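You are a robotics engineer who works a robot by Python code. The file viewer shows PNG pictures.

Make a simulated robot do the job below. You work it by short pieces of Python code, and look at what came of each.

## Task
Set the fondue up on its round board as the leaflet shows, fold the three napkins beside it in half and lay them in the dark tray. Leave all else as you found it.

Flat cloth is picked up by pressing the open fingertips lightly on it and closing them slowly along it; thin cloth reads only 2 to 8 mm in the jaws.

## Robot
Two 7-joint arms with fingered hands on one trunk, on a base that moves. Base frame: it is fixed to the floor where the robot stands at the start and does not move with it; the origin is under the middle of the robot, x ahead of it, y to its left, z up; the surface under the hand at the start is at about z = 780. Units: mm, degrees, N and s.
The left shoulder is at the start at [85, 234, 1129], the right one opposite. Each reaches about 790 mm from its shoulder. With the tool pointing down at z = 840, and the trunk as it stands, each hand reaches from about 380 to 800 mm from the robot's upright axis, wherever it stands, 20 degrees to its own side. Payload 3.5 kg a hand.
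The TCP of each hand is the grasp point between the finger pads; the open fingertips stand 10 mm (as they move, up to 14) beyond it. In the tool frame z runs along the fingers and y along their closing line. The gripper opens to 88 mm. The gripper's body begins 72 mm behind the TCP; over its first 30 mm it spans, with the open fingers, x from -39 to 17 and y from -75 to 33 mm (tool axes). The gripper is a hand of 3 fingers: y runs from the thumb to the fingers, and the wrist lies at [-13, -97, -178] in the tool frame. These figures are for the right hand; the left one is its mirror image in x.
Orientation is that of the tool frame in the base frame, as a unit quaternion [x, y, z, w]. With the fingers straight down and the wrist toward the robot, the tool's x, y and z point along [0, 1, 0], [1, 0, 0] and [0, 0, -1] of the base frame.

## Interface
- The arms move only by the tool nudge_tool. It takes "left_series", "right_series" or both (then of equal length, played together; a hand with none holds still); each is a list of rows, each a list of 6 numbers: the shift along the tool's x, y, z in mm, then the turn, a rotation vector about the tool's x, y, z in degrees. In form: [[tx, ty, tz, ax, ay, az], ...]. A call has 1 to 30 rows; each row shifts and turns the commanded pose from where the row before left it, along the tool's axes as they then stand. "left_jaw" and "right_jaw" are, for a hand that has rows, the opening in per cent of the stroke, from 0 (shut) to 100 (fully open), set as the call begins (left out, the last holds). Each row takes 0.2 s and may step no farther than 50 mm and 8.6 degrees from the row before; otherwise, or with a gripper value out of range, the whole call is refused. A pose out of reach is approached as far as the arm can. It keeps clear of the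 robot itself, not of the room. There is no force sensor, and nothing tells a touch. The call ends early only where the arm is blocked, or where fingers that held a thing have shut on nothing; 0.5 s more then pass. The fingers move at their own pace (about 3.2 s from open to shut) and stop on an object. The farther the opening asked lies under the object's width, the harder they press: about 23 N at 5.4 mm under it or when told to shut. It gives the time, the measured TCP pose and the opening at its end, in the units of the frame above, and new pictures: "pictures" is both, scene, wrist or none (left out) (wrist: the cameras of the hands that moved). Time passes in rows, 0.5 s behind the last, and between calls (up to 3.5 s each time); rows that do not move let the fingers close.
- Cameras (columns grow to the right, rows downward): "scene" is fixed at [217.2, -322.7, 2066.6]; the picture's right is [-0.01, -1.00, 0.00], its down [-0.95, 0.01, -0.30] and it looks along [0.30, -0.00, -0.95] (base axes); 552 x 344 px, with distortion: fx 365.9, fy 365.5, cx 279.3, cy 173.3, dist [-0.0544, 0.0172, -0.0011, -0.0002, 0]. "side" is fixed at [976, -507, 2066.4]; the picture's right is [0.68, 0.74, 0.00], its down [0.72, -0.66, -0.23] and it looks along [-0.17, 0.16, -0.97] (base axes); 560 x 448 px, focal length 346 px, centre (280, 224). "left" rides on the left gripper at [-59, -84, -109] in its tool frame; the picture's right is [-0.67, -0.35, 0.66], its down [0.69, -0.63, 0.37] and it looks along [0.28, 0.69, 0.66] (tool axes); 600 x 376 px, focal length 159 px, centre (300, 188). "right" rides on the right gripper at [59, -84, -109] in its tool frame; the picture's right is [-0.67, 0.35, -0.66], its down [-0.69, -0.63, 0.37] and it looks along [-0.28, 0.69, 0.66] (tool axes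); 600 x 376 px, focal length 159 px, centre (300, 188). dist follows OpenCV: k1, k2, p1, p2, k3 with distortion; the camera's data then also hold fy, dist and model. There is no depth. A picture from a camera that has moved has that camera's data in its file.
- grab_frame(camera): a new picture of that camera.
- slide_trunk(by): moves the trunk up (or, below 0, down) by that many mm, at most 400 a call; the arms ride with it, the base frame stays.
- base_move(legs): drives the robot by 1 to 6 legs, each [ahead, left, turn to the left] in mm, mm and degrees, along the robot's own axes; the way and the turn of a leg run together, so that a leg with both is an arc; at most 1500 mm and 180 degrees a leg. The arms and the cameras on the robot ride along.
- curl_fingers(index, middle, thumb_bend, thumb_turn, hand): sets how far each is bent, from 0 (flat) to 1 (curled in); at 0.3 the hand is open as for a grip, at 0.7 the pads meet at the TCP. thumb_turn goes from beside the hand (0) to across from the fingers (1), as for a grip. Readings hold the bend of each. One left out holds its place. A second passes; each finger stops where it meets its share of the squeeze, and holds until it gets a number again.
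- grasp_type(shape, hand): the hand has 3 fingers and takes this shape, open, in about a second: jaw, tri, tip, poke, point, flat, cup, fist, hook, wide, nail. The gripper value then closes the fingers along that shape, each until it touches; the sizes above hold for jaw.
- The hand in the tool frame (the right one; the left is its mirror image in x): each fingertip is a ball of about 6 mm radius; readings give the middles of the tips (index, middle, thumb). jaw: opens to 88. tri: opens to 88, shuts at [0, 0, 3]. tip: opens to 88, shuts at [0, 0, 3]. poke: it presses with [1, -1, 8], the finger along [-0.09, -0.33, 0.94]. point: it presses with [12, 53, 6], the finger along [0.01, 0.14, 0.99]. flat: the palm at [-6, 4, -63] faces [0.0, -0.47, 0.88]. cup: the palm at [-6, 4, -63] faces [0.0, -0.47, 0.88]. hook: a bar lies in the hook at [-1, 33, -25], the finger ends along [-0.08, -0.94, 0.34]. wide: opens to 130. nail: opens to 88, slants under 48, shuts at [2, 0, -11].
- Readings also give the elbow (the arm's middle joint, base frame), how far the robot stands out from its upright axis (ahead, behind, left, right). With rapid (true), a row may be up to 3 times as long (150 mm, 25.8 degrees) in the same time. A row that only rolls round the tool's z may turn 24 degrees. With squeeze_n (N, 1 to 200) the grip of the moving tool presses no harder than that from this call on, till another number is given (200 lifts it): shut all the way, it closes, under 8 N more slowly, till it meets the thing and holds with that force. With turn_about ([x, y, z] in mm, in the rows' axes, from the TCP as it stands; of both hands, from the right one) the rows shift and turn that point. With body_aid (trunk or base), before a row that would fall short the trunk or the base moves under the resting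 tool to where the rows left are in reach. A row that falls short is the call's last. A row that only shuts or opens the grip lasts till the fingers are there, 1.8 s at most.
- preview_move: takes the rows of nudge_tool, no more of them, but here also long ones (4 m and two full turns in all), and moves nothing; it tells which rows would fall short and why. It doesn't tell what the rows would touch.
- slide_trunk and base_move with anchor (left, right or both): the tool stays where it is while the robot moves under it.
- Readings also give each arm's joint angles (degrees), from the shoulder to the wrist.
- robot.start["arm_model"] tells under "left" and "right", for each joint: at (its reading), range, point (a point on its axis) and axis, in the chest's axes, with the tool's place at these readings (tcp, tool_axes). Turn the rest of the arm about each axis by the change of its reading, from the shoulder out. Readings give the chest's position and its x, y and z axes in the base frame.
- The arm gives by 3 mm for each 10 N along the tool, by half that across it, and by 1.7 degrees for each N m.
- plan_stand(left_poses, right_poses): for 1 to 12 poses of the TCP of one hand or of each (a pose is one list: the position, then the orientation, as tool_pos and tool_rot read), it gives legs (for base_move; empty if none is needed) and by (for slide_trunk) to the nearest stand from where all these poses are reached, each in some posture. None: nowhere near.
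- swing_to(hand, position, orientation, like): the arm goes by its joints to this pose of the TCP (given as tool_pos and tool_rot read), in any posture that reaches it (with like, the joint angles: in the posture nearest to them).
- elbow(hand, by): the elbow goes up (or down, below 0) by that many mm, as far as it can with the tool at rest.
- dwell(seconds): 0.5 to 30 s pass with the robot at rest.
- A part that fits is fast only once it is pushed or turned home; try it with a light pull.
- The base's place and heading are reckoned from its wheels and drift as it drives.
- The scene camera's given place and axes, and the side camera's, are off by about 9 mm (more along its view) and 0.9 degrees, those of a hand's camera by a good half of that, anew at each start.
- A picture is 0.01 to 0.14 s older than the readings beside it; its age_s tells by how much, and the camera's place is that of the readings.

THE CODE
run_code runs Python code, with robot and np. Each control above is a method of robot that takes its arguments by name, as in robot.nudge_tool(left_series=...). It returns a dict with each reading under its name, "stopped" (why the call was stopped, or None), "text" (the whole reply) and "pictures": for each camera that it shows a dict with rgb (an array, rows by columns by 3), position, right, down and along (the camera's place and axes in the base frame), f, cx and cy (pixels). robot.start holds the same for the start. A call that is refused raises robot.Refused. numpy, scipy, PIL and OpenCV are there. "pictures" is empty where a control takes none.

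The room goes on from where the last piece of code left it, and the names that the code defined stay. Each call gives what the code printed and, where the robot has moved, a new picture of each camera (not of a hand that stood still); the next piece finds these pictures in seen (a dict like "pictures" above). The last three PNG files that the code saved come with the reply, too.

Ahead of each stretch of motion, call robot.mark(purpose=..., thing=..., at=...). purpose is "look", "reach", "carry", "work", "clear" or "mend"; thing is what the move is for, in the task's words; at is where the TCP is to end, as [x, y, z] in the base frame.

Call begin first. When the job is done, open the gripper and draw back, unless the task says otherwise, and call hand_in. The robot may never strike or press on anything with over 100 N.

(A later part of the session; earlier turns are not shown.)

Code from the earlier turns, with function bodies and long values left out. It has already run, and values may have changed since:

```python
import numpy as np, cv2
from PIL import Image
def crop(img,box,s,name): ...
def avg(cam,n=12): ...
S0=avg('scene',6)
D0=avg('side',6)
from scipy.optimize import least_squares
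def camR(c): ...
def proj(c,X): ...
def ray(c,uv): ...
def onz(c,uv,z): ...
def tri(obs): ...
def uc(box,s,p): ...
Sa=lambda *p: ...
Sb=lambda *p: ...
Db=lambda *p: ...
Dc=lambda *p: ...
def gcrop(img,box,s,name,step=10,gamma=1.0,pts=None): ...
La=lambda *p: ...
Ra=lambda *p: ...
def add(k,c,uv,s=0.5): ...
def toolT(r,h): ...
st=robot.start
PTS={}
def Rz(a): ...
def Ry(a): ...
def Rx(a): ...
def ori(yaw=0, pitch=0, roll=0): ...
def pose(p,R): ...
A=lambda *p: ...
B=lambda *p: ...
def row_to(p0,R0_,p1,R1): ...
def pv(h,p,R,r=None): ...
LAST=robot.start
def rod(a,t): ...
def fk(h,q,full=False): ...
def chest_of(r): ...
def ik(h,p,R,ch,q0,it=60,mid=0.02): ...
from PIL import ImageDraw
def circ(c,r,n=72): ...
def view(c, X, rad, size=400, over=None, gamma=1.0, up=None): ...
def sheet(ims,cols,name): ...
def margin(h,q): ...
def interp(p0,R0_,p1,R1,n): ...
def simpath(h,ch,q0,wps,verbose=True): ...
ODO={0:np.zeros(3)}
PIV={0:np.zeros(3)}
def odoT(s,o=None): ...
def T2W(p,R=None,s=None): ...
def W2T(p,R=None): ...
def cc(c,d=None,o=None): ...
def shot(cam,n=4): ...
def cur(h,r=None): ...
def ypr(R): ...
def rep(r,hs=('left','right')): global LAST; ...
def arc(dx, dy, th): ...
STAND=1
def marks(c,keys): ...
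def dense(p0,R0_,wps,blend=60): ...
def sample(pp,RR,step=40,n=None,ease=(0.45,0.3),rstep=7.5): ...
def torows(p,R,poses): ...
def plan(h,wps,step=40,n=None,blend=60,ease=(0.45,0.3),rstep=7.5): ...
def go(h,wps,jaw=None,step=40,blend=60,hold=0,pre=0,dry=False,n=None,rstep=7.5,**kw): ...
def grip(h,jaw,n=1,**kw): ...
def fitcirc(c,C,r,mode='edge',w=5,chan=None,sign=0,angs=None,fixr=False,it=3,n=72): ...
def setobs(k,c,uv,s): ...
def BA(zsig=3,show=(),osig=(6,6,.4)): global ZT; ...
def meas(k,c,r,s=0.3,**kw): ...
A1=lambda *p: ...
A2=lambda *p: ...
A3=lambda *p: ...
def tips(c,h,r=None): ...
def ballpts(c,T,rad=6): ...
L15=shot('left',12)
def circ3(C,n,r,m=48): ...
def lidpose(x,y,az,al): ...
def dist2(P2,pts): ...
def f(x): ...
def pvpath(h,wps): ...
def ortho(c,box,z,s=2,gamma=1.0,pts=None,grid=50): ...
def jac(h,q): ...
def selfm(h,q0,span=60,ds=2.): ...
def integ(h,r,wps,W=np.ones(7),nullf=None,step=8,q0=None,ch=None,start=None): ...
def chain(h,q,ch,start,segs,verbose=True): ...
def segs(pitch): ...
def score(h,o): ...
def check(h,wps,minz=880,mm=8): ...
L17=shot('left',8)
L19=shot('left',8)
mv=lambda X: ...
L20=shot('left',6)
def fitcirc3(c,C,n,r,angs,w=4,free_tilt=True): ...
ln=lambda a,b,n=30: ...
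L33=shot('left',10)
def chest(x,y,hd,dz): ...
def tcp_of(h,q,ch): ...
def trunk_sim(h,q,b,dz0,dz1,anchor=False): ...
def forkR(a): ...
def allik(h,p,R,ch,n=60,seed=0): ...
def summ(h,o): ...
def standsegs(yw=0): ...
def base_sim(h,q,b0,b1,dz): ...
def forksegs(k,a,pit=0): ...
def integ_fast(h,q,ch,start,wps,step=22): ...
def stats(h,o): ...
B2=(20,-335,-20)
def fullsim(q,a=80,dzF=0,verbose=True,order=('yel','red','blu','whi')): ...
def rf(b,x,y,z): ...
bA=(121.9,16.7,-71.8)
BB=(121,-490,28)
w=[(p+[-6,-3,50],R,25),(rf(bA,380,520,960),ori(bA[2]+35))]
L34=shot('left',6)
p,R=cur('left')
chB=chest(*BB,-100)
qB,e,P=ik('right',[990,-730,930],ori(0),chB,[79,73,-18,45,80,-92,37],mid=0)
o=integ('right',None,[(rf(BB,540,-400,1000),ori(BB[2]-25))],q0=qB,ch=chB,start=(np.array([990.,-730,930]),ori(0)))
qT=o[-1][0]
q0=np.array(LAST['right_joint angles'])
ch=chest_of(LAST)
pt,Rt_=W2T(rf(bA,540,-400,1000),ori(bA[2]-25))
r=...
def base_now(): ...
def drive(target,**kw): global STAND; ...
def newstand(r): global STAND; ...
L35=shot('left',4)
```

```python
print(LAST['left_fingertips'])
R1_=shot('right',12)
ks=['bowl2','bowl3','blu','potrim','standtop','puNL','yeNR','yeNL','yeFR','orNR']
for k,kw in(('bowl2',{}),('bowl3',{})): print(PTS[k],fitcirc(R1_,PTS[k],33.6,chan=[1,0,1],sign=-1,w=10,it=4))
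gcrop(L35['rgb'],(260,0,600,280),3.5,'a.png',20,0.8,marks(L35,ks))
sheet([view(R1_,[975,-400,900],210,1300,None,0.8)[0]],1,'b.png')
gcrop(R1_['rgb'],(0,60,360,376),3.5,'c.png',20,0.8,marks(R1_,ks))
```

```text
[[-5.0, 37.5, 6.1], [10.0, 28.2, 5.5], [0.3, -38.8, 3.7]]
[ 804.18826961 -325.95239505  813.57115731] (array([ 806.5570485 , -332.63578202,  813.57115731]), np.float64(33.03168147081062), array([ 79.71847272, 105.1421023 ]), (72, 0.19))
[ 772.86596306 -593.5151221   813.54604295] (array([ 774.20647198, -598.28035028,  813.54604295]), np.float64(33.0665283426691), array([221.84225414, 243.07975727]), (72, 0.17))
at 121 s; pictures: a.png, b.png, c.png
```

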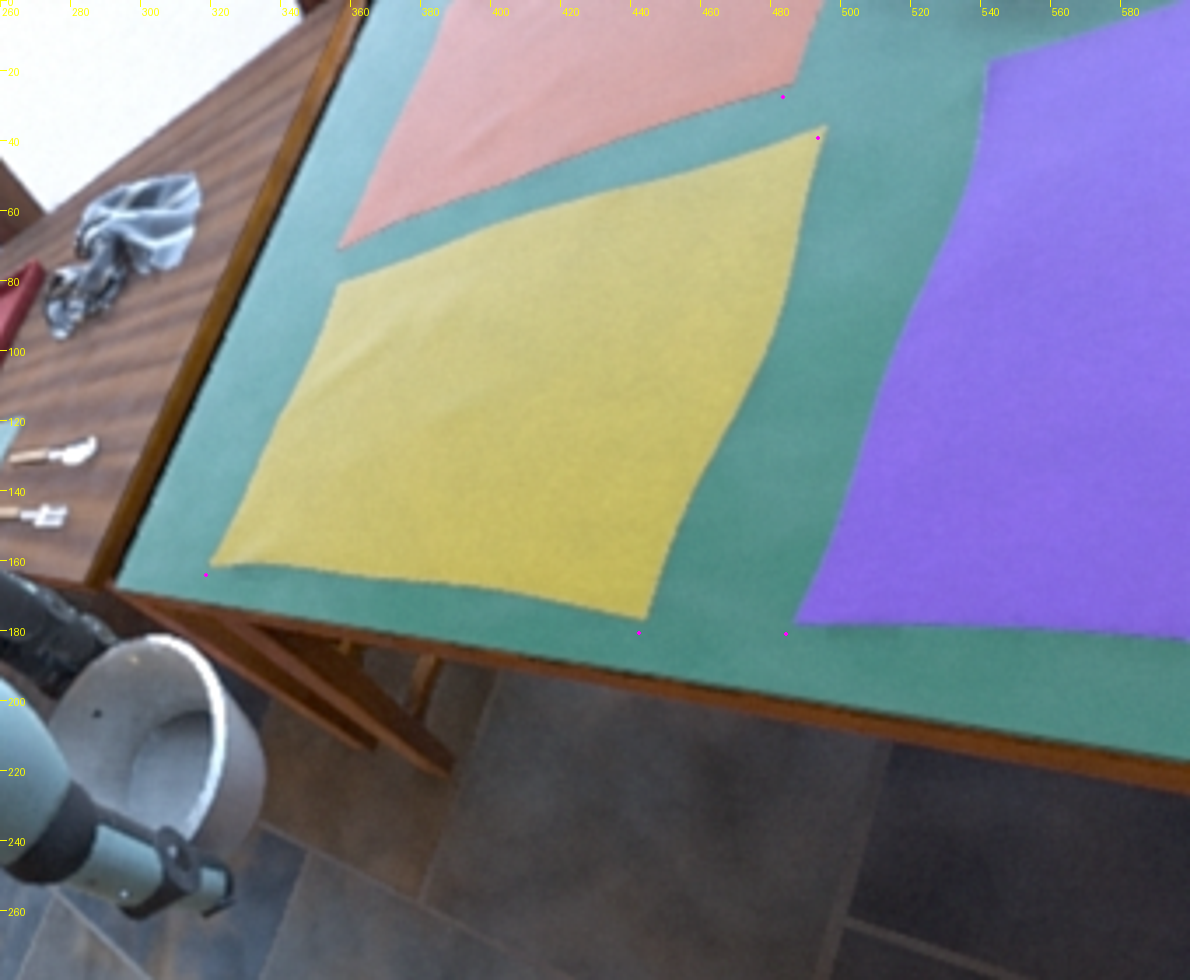

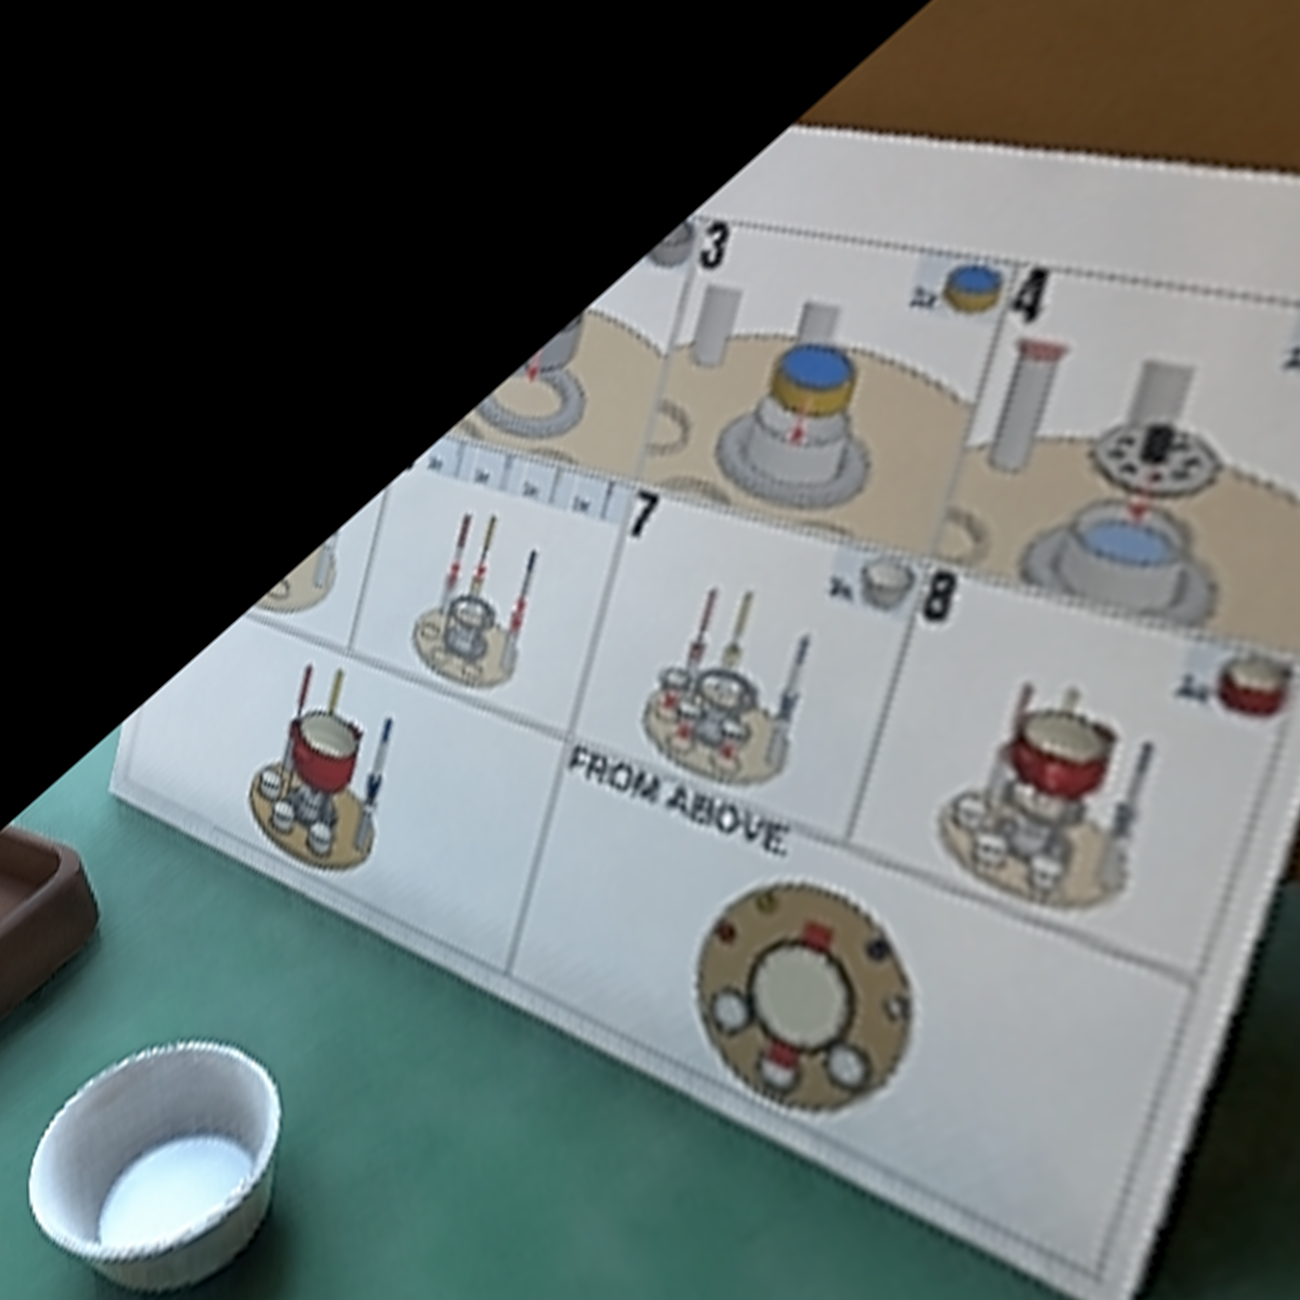

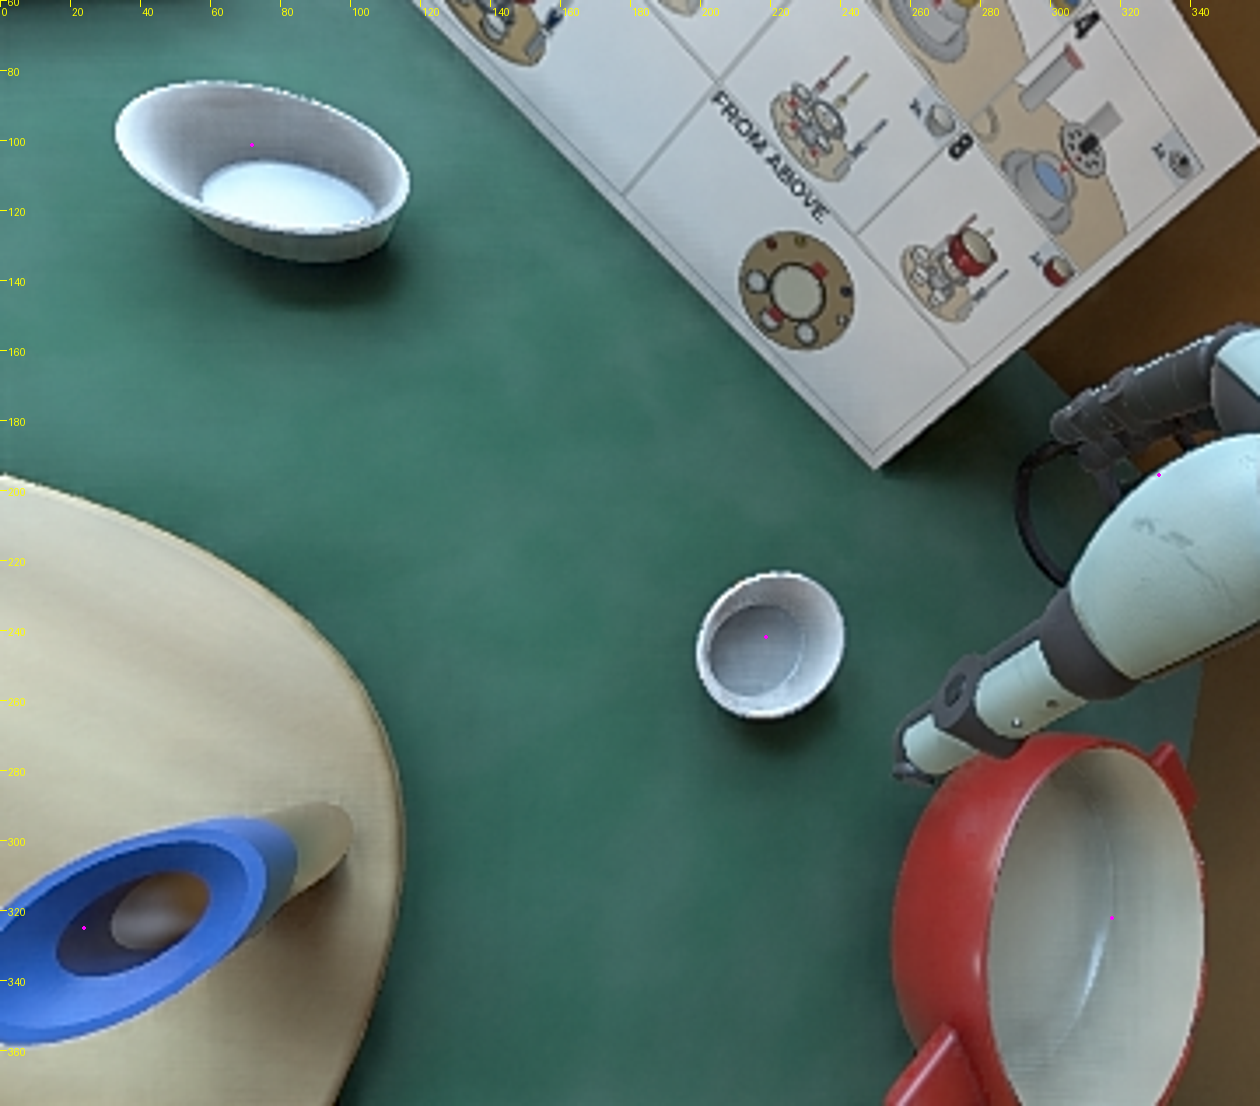

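```python
A4=lambda *p: uc((260,0),3.5,p)
for k,p in dict(orNL=(337,250),orNR=(794,82),yeFL=(337,285),yeFR=(827,125),yeNL=(209,566),yeNR=(647,619),puFL=(989,63),puNL=(795,624)).items(): setobs(k,L35,A4(*p),0.6)
for k in('bowl2','bowl3'):
    C,rr,uv,q=fitcirc(R1_,PTS[k],33.6,chan=[1,0,1],sign=-1,w=10,it=4); setobs(k,R1_,uv,0.3 if k=='bowl3' else 0.6)
C,rr,uv,q=fitcirc(R1_,PTS['blu']+[2,-4,1],13.2,w=3,angs=range(-170,70,6)); print(C,rr,q); setobs('blu',R1_,uv,2.0)
for c in(S0,D0,R1_,L15):
    C,rr,uv,q=fitcirc(c,PTS['potrim']+([1,-4,0] if c is R1_ else [0,0,0]),74,chan=[0,1,0],sign=-1,w=6); print(c['name'],C.round(1),rr,q); setobs('potrim',c,uv,0.4)
meas('bowl2',L20,33.5,chan=[1,0,1],sign=-1,s=0.5);meas('bowl2',L19,33.5,chan=[1,0,1],sign=-1,s=0.5)
BA(zsig=0.5,show=['bowl2','bowl3','ring','red','yel','blu','whi','potrim','standtop'],osig=(10,10,.7))
print(base_now())
```

```text
[ 651.39824588 -525.43319742  909.96286892] 13.236907527510448 (39, 0.27)
scene [ 747.8 -793.4  873.6] 72.7914398667905 (62, 0.16)
side [ 748.4 -794.1  873.6] 73.15765613456094 (59, 0.32)
right [ 747.6 -794.4  873.6] 71.62392317596952 (55, 0.38)
left [ 747.8 -790.5  873.6] 73.5370854535332 (67, 0.3)
bowl2 left [ 804.2 -325.3  813.6] r 33.3 (72, 0.27)
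bowl2 left [ 804.3 -325.1  813.6] r 33.4 (72, 0.1)
  fix left [-0.2  0.6]
  fix left [0.1 0.1]
  fix left [-0.1 -1. ]
  fix right [0.2 1.2]
  fix right [0.2 0.4]
  fix right [ 0.6 -1.3]
{'scene': [-5.04, -5.28, -5.39, 0.4, -0.02, 0.2], 'side': [-3.7, 0.61, -6.02, 0.35, 0.55, 0.51], 'left': [5.9, 1.41, -2.51, -0.57, 0.23, 0.1], 'right': [3.61, -1.06, 2.0, -0.53, -0.16, -0.03]} ZT 780.0 {1: [-1.82, -2.77, 0.18], 2: [-1.08, -2.7, 0.57]}
bowl2 [ 802.4 -325.6  813.7]
bowl3 [ 771.2 -592.9  813.8]
ring [ 537.5 -437.7  804.7]
red [ 576.  -306.   909.3]
yel [ 643.1 -350.9  909.2]
blu [ 647.9 -519.7  909.2]
whi [ 584.5 -567.2  909.2]
potrim [ 746.5 -792.8  871.2]
standtop [1001.3 -734.4  875.8]
[ 114.62432836 -475.89714654   26.26950323]
at 121 s; pictures: none, as the robot has not moved
```

```python
def toolplane(c,h,x0,box,s=6,gamma=0.6):
    # picture mapped onto the tool plane x=x0; right=y, down=z
    y0,y1,z0,z1=box; W=int((y1-y0)*s);H=int((z1-z0)*s); u,v=np.meshgrid(np.arange(W)+.5,np.arange(H)+.5)
    p,R=T2W(*toolT(c.get('rd',st),h),s=c.get('stand',0)); P=p+R.apply(np.c_[np.full(W*H,float(x0)),(y0+u/s).ravel(),(z0+v/s).ravel()])
    cam=cc(c); uv=proj(cam,P); uv[(P-cam['position'])@cam['along']<1]=-100; uv=uv.reshape(H,W,2).astype(np.float32)-.5
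    im=Image.fromarray((255*(cv2.remap(c['rgb'],uv[...,0],uv[...,1],cv2.INTER_CUBIC)/255.)**gamma).astype(np.uint8)); d=ImageDraw.Draw(im)
    for y in range(int(np.ceil(y0/10)*10),y1,10):
        d.text(((y-y0)*s-6,2),str(y),fill=(255,255,0))
        for z in range(int(np.ceil(z0/10)*10),z1,10): d.ellipse([(y-y0)*s-1,(z-z0)*s-1,(y-y0)*s+1,(z-z0)*s+1],fill=(255,255,0))
    for z in range(int(np.ceil(z0/10)*10),z1,10): d.text((2,(z-z0)*s-4),str(z),fill=(255,255,0))
    return im
sheet([toolplane(R1_,'right',4,(-90,90,-100,20),6),toolplane(L17,'left',-4,(-90,90,-100,20),6)],1,'a.png')
```

```text
at 121 s; pictures: a.png
```

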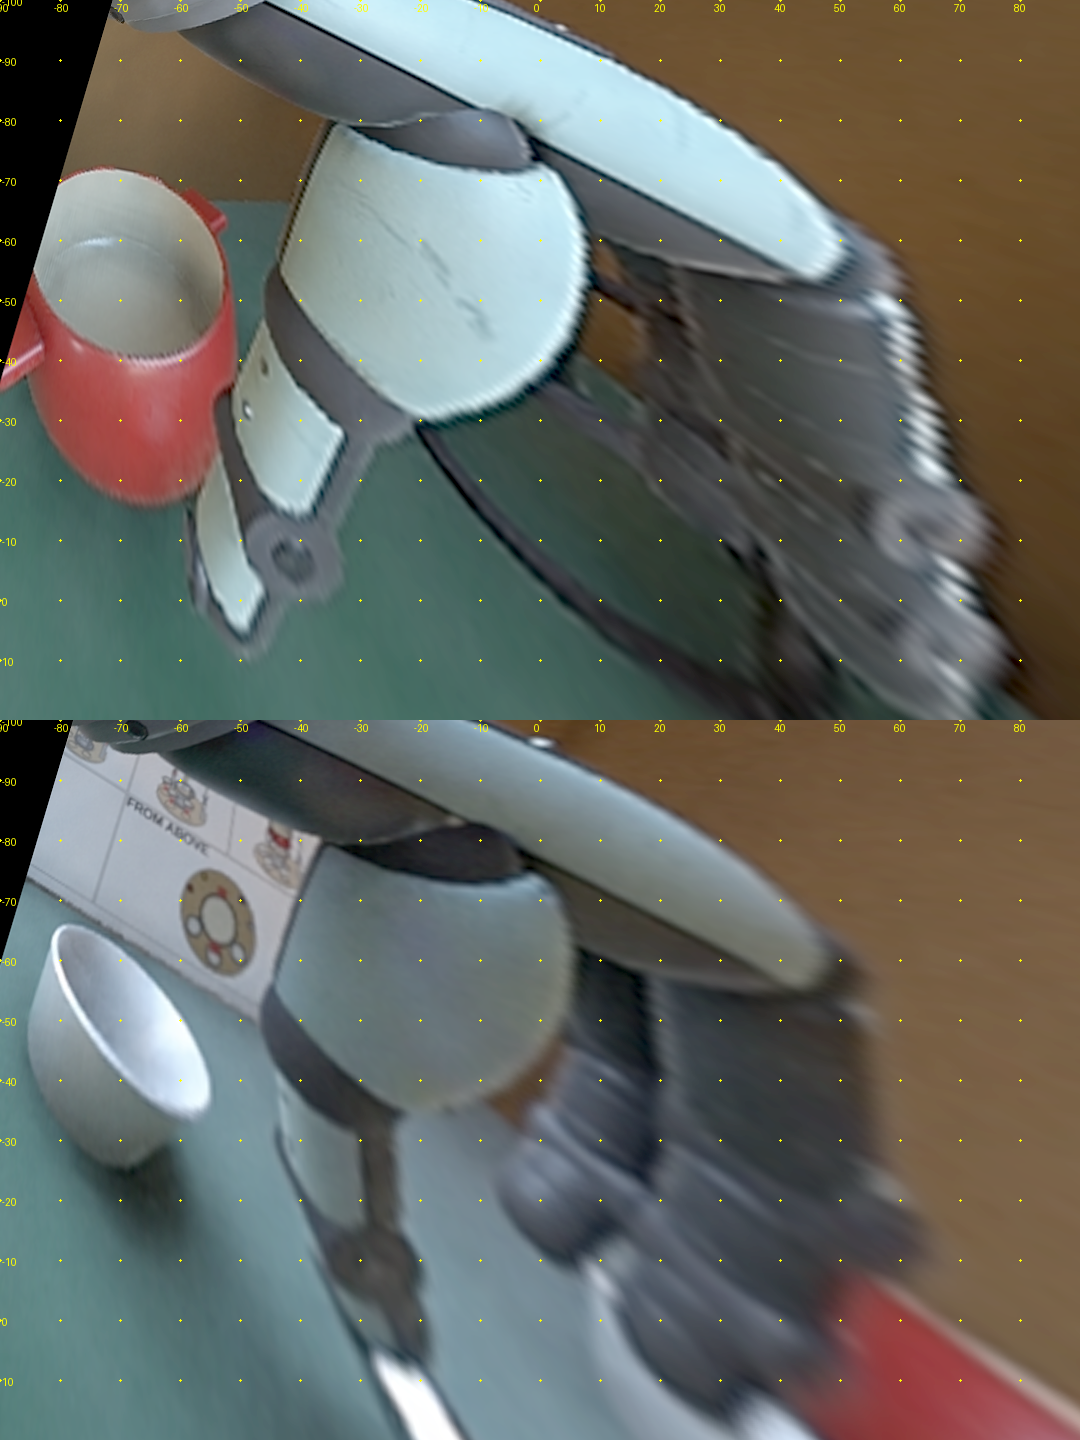

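```python
ST=PTS['standtop']; R=ori(0); t=ST-R.apply([-1.5,2.5,0])
robot.mark(purpose='reach',thing='wire stand',at=[t[0],t[1],843])
w=[([960,-722,945],R,50),([t[0],t[1],900],R)]
print(summ('right',integ('right',LAST,w+[([t[0],t[1],843],R)])))
if check('right',w): go('right',w,jaw=45,step=32)
R2_=shot('right',10)
ov=np.vstack([circ(ST,68.5),circ(ST,55.5),circ([ST[0],ST[1],780],67)])
gcrop(R2_['rgb'],(190,130,400,340),6,'a.png',10,0.5,proj(cc(R2_),ov))
```

```text
q [78, 67, -22, 33, 78, -76, 24] elb [615, -736, 984] | elb min z 983 y -841..-730 | marg [86, 50, 125, 29, 50, 50, 79] | min|j6| 75
model: q [87, 68, -23, 28, 78, -82, 23] elb [620, -723, 1018] | elb min z 1009 y -841..-723 | marg [83, 50, 124, 26, 50, 50, 79] | min|j6| 82
t 124.2 stopped: None
right [1000.1 -734.   899.6] ypr [ 0.1  0.2 -0.3] gap 44.1 q [86.0, 68.5, -22.7, 29.9, 77.7, -82.3, 24.2] elbow [619.0, -730.0, 1014.0]
at 124 s; pictures: scene, right, side, a.png
```

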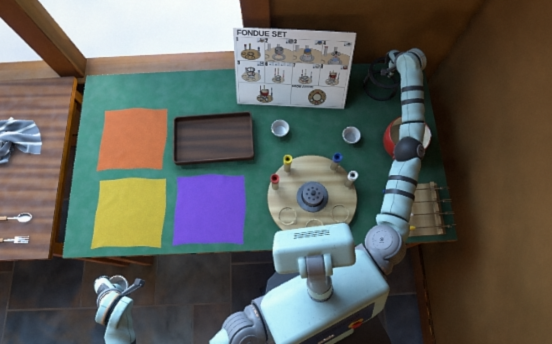

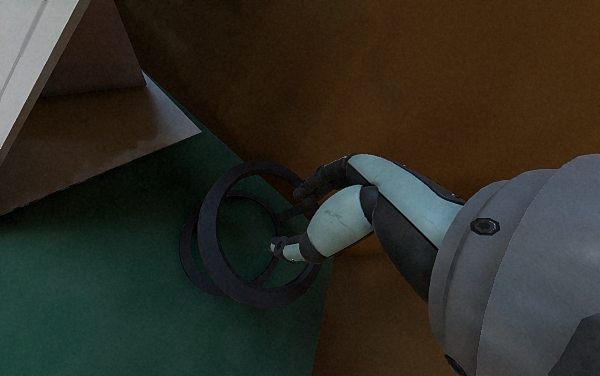

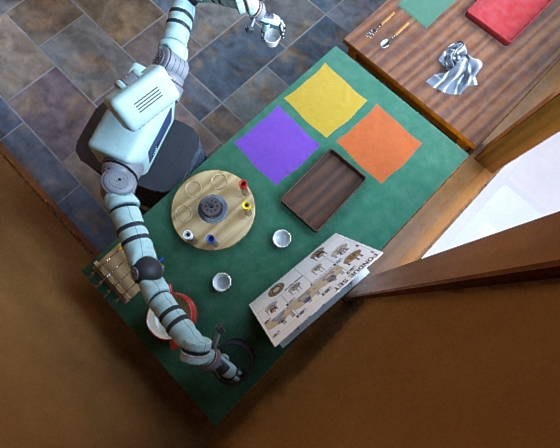

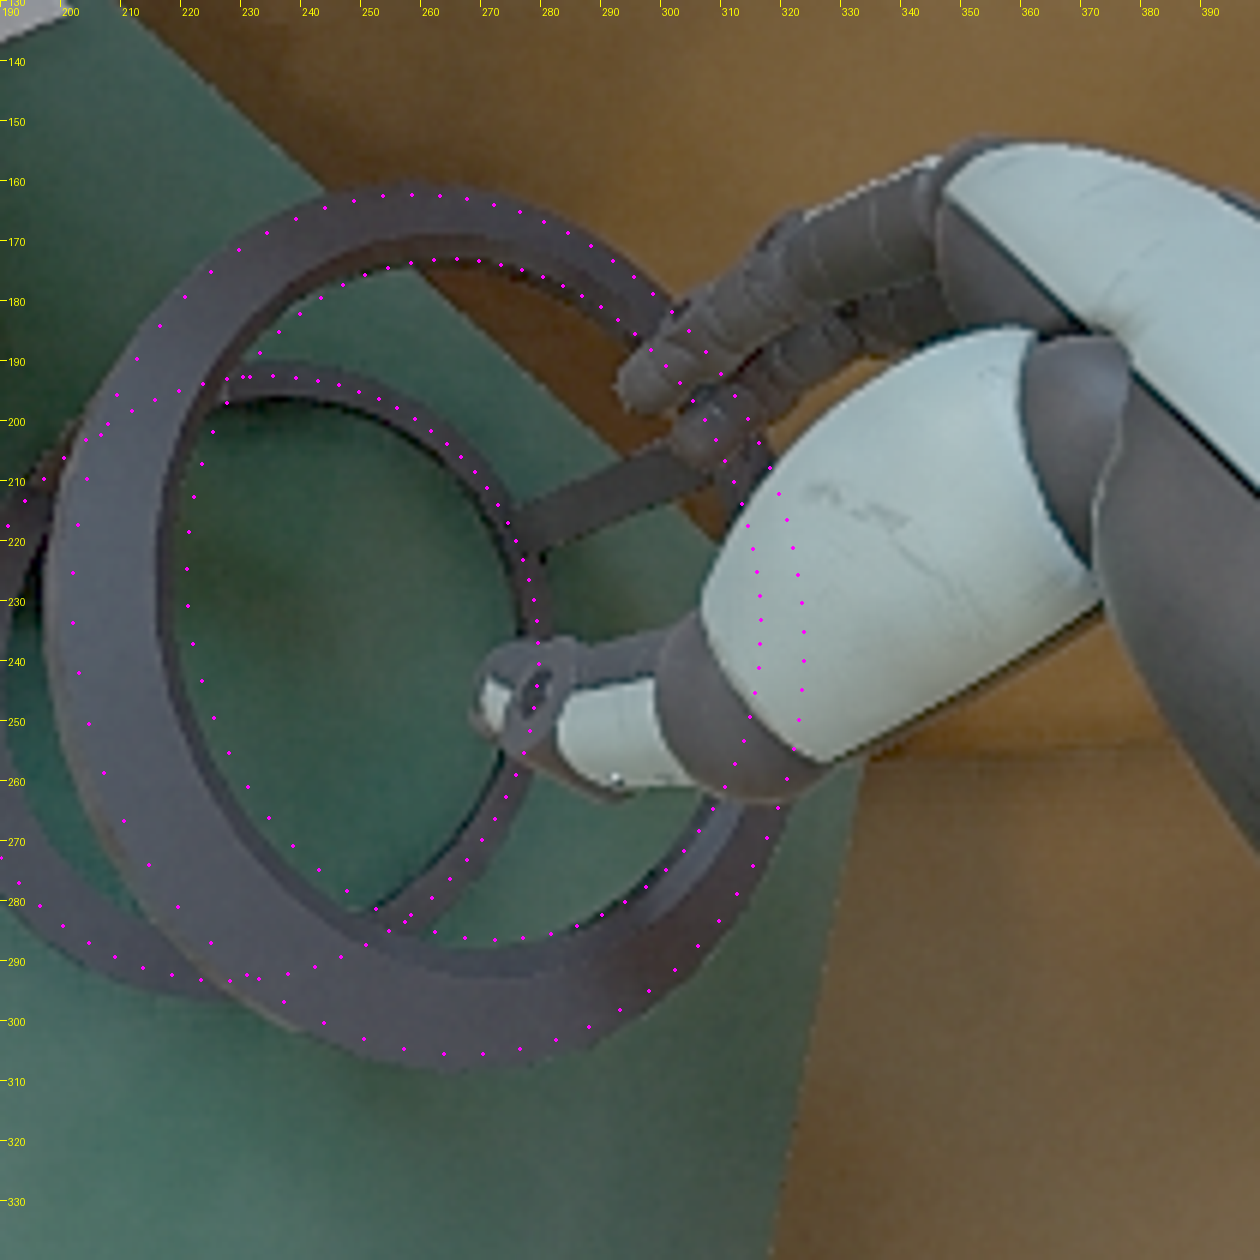

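```python
A5=lambda *p: uc((190,130),6,p)
cam=cc(R2_)
outer=[(432,181),(330,190),(220,250),(120,375),(62,500),(47,620),(65,780),(130,910),(230,995),(340,1055),(450,1073),(560,1055),(680,975),(760,870),(560,215),(650,275)]
inner_top=[(450,233),(350,250),(260,310),(190,420),(158,560),(162,680),(210,810),(300,910),(400,965),(490,978),(600,950),(690,880),(550,265),(620,320)]
inner_bot=[(450,260),(360,275),(290,320),(172,560),(178,680),(225,800),(320,895),(420,942),(500,948),(590,922),(670,860)]
foot_in=[(290,397),(380,425),(460,495),(505,570),(516,630),(490,780),(440,860),(380,908)]
foot_out=[(280,362),(380,385),(470,455),(545,600),(520,790),(470,880),(210,998),(100,975),(20,905),(25,480)]
def fitpts(cam,pts,z):
    X=np.array([onz(cam,A5(*p),z) for p in pts]); s=least_squares(lambda x: np.linalg.norm(X[:,:2]-x[:2],axis=1)-x[2],[*X[:,:2].mean(0),60]); return s.x.round(1),round(np.abs(s.fun).mean(),2)
for z in (874,876,878): print(z,'outer',fitpts(cam,outer,z),'in',fitpts(cam,inner_top,z),'inb',fitpts(cam,inner_bot,z-3))
for z in (780,783,786): print(z,'foot in',fitpts(cam,foot_in,z),'out',fitpts(cam,foot_out,z))
```

```text
874 outer (array([1002.8, -734.9,   72. ]), np.float64(0.63)) in (array([1001.5, -734.8,   60. ]), np.float64(0.69)) inb (array([1001.9, -735. ,   57.2]), np.float64(0.28))
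876 outer (array([1001.5, -734.1,   70.9]), np.float64(0.62)) in (array([1000.3, -734. ,   59.1]), np.float64(0.68)) inb (array([1000.7, -734.2,   56.4]), np.float64(0.28))
878 outer (array([1000.3, -733.2,   69.9]), np.float64(0.61)) in (array([ 999.1, -733.1,   58.3]), np.float64(0.67)) inb (array([ 999.6, -733.3,   55.5]), np.float64(0.28))
780 foot in (array([ 999.1, -733.2,   61.9]), np.float64(0.41)) out (array([1001.9, -734.7,   70.2]), np.float64(0.55))
783 foot in (array([ 998.1, -732.4,   61.1]), np.float64(0.41)) out (array([1000.8, -733.9,   69.3]), np.float64(0.54))
786 foot in (array([ 997.1, -731.7,   60.3]), np.float64(0.4)) out (array([ 999.7, -733.2,   68.4]), np.float64(0.53))
at 124 s; pictures: none, as the robot has not moved
```

```python
STC=np.array([1000.3,-733.8,877.]); R=ori(0); t=STC-R.apply([-1.5,2.5,0])
w=[([t[0],t[1],885],R,5),([t[0],t[1],844],R)]
if check('right',w): go('right',w,step=18)
grip('right',88,n=3); print(LAST['right_bend'])
R3_=shot('right',8)
ov=np.vstack([circ(STC,70),circ(STC-[0,0,3],55.8),circ([STC[0],STC[1],783],60.5)])
gcrop(R3_['rgb'],(200,110,410,340),5.5,'a.png',10,0.5,proj(cc(R3_),ov))
```

```text
model: q [76, 68, -22, 35, 79, -77, 25] elb [613, -742, 981] | elb min z 980 y -742..-731 | marg [86, 78, 125, 29, 85, 82, 147] | min|j6| 76
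t 125.8 stopped: None
right [ 997.  -730.8  843.8] ypr [0.1 0.1 0.2] gap 44.1 q [75.4, 68.3, -20.9, 36.8, 78.4, -76.9, 26.6] elbow [611.1, -746.0, 978.0]
t 128.0 stopped: None
right [ 997.1 -730.8  843.9] ypr [ 0.1 -0.   0.2] gap 87.6 q [75.4, 68.3, -20.9, 36.7, 78.4, -76.9, 26.6] elbow [611.1, -746.0, 978.0]
[[4.5, 48.5, 2.4], [-8.9, 49.8, 2.7], [0.3, -49.6, 0.7]]
[0.3, 0.3, 0.3, 0.97]
at 128 s; pictures: scene, right, side, a.png
```

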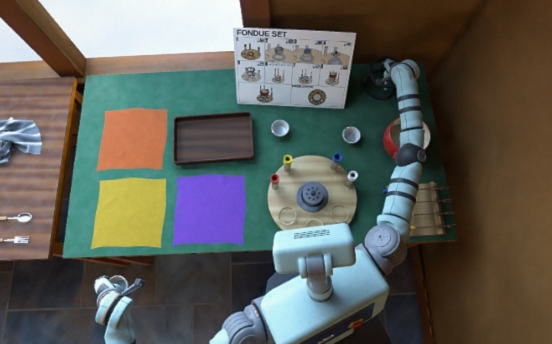

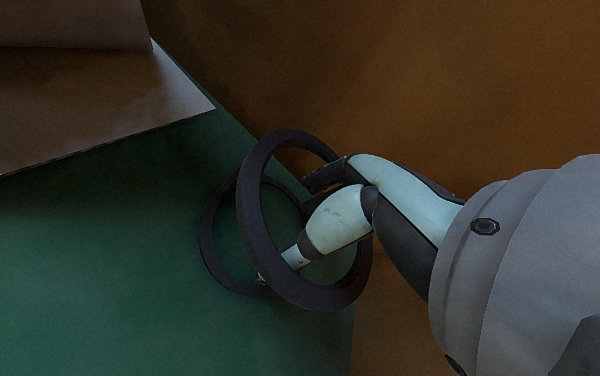

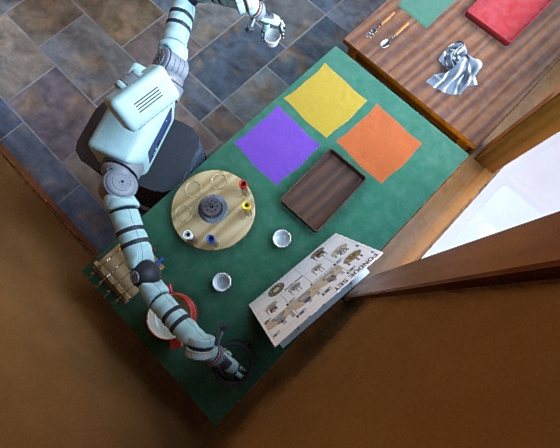

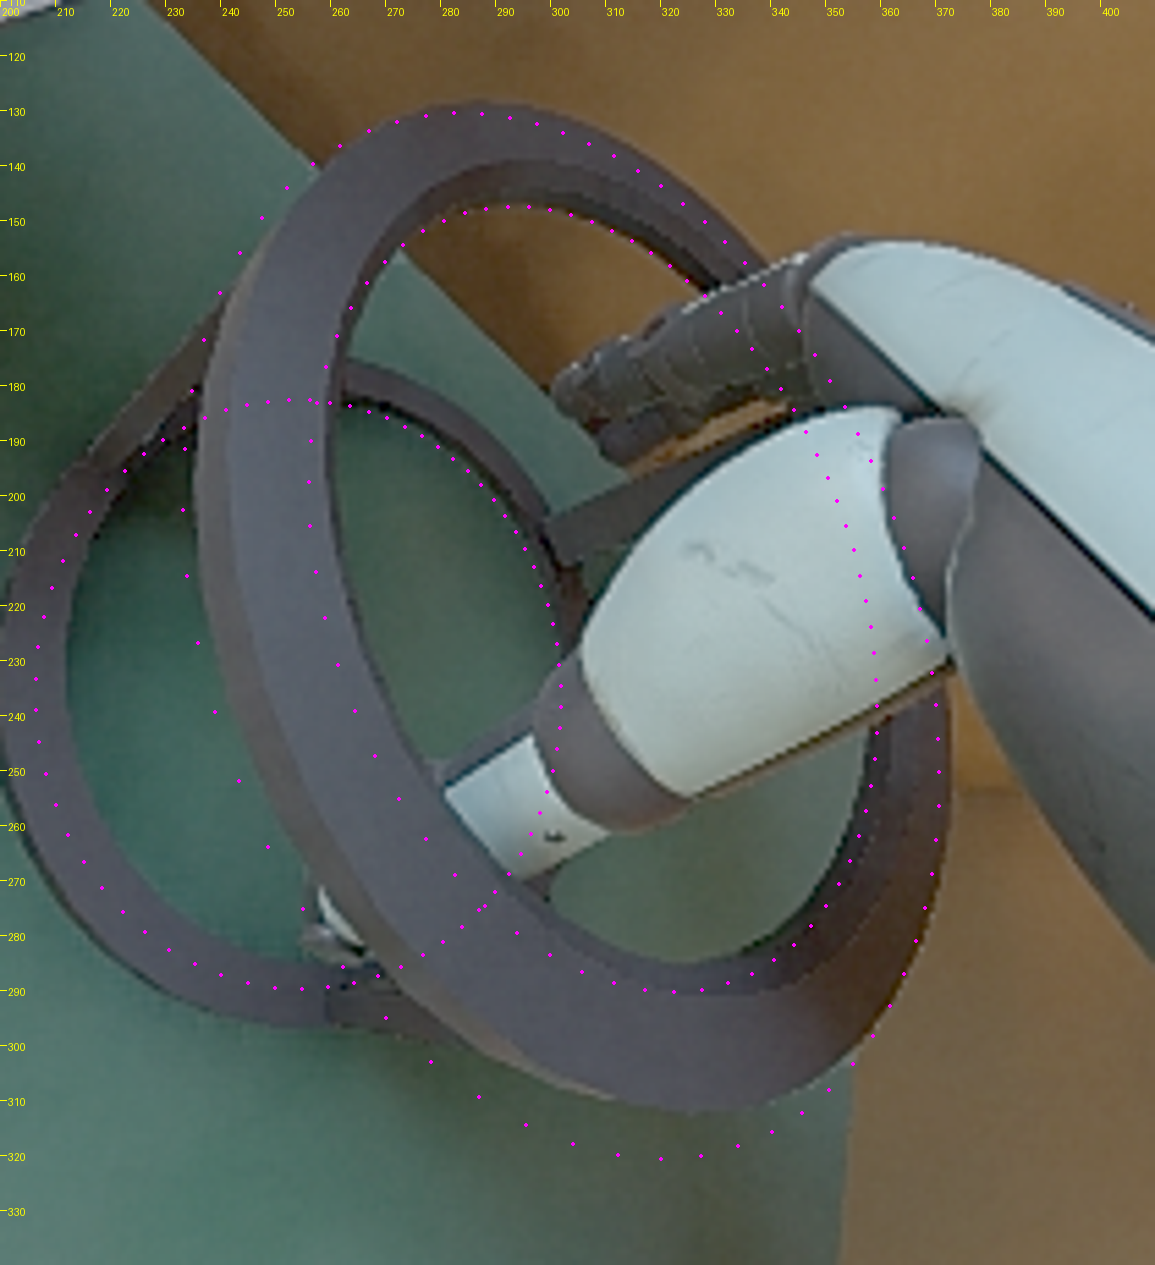

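```python
r=robot.curl_fingers(index=0.25,middle=0.25,thumb_bend=0.25,hand='right'); rep(r,('right',)); print(r['right_fingertips'],r['right_bend'])
R4_=shot('right',8)
sheet([gcrop(c['rgb'],(195,115,385,325),3.6,None,10,0.5,proj(cc(c),ov)) for c in (R3_,R4_)],2,'a.png')
```

```text
t 129.9 stopped: None
right [ 996.7 -731.3  844.1] ypr [ 0.1 -0.1  0.2] gap 87.3 q [75.1, 68.5, -20.7, 37.4, 78.6, -77.3, 27.0] elbow [611.0, -748.0, 978.0]
[[5.9, 52.1, 1.3], [-9.7, 58.6, 1.9], [-3.9, -50.2, 0.9]] [0.27, 0.24, 0.35, 0.99]
at 130 s; pictures: scene, side, a.png
```

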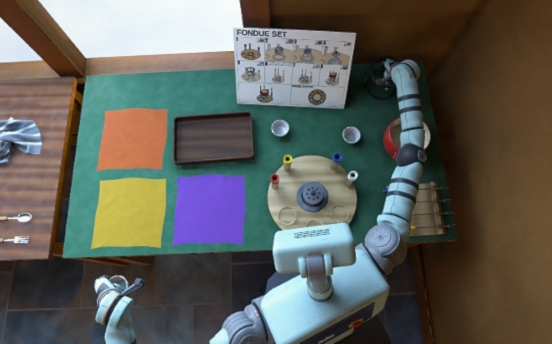

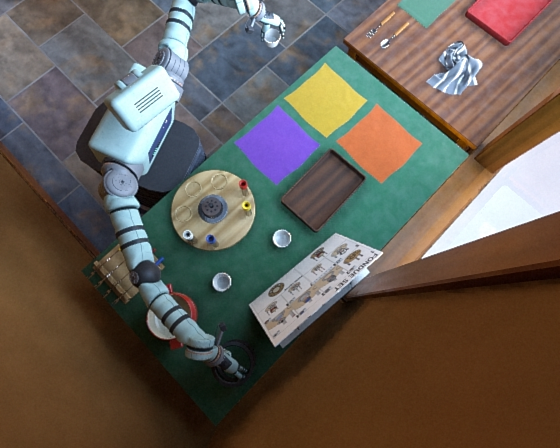

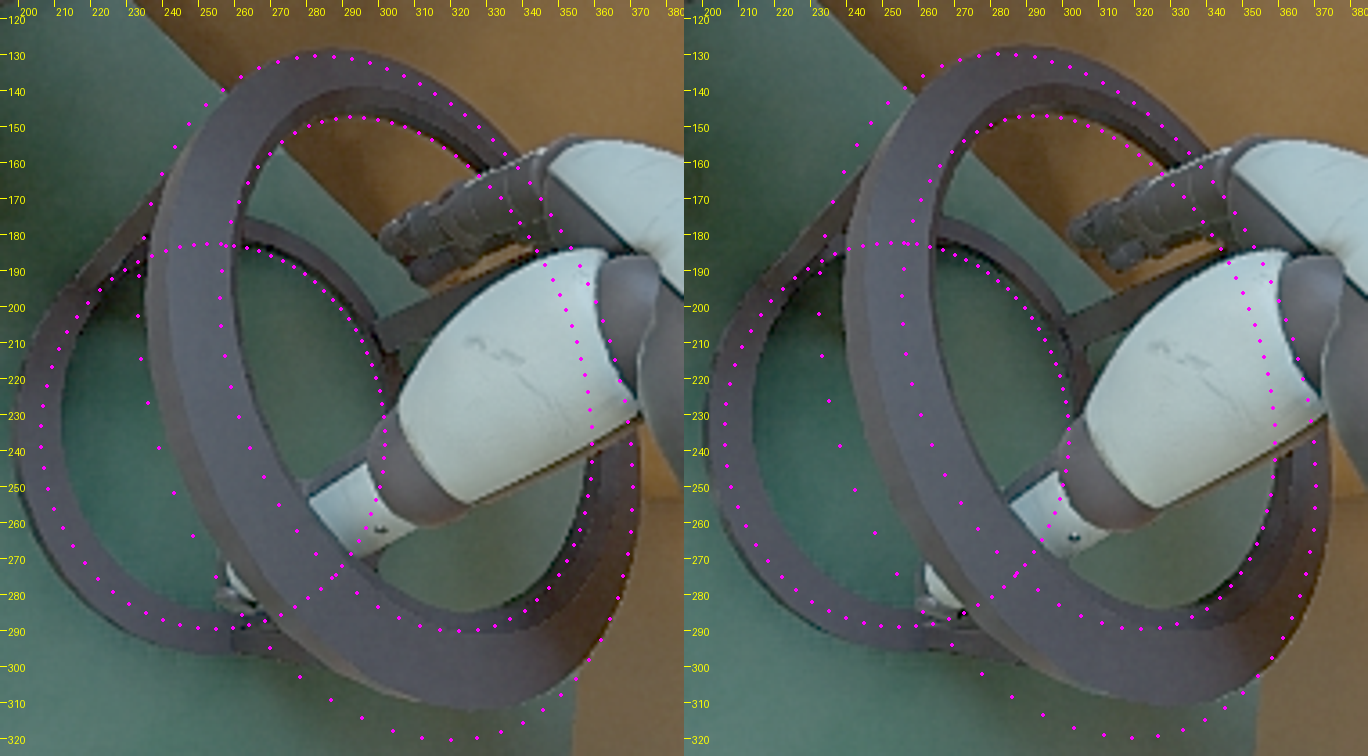

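```python
p,R=cur('right')
robot.mark(purpose='carry',thing='wire stand',at=[538,-438,863])
w=[(p+[-3,1,25],ori(0))]
if check('right',w): go('right',w,step=12,hold=2)
print(LAST['right_fingertips'],LAST['right_bend'])
R5_=shot('right',8)
sheet([gcrop(c['rgb'],(195,115,385,325),3.6,None,10,0.5) for c in (R4_,R5_)],2,'a.png')
```

```text
model: q [77, 70, -21, 38, 80, -81, 28] elb [612, -747, 989] | elb min z 981 y -747..-745 | marg [93, 77, 126, 35, 84, 83, 144] | min|j6| 78
t 132.0 stopped: None
right [ 993.9 -730.6  869.7] ypr [ 0.1 -0.1  0.2] gap 87.3 q [77.1, 69.7, -20.3, 38.6, 79.3, -81.2, 28.8] elbow [611.0, -749.0, 989.0]
[[5.9, 52.1, 1.3], [-9.7, 58.6, 1.9], [-3.9, -50.2, 0.9]] [0.27, 0.24, 0.35, 0.99]
at 132 s; pictures: scene, right, side, a.png
```

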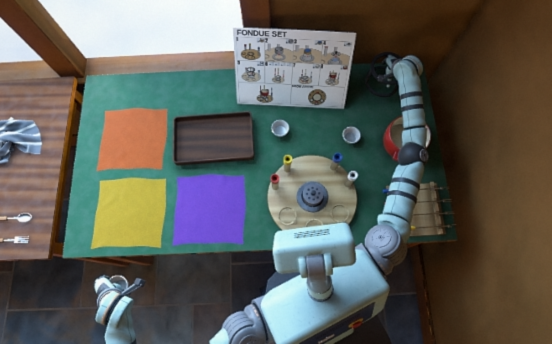

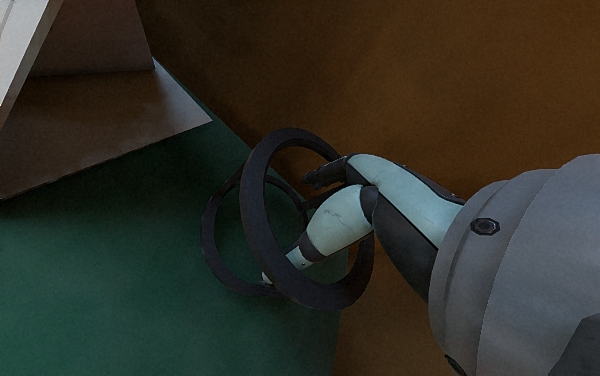

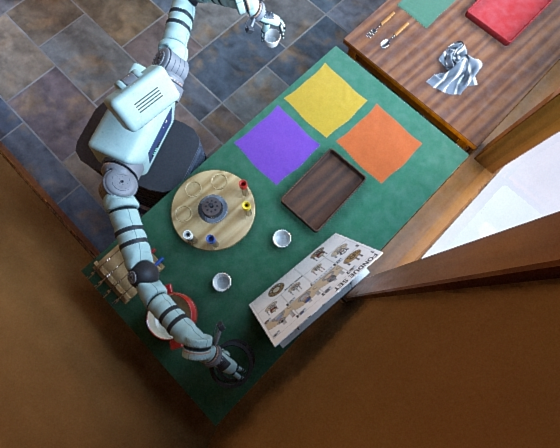

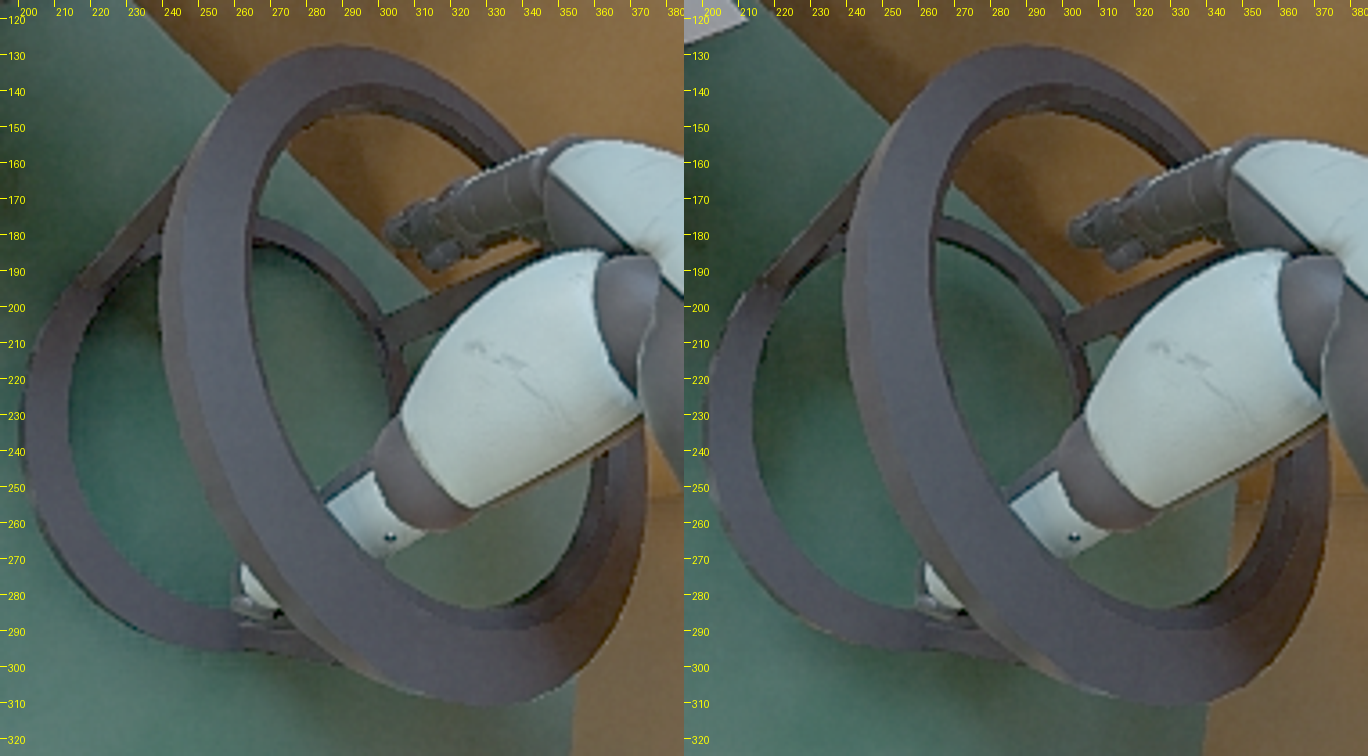

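```python
p,R=cur('right'); R=ori(0)
w=[([975,-728,930],R,40),([860,-665,1000],R,80),([690,-535,1000],R)]
o=integ('right',LAST,w); print(summ('right',o))
q,o2=base_sim('right',o[-1][0],tuple(base_now()),B2,-100); print(summ('right',o2))
if check('right',w): go('right',w,step=36)
R6_=shot('right',4)
sheet([gcrop(c['rgb'],(195,115,385,325),3.0,None,10,0.5) for c in (R5_,R6_)],2,'a.png')
```

```text
q [88, 93, -32, 126, 129, -132, 126] elb [558, -819, 1075] | elb min z 991 y -842..-749 | marg [82, 50, 115, 18, 35, 32, 46] | min|j6| 82
q [111, 18, -32, 52, 80, -109, 59] elb [356, -653, 1042] | elb min z 1010 y -816..-653 | marg [59, 41, 113, 20, 36, 28, 47] | min|j6| 108
model: q [88, 93, -32, 126, 129, -132, 126] elb [558, -819, 1075] | elb min z 991 y -842..-749 | marg [82, 50, 115, 18, 35, 32, 46] | min|j6| 82
t 135.8 stopped: None
right [ 690.6 -532.8  998.8] ypr [-0.4 -0.2 -0.2] gap 87.3 q [90.3, 92.1, -34.9, 125.6, 128.6, -132.3, 127.2] elbow [561.0, -815.0, 1076.0]
at 136 s; pictures: scene, right, left, side, a.png
```

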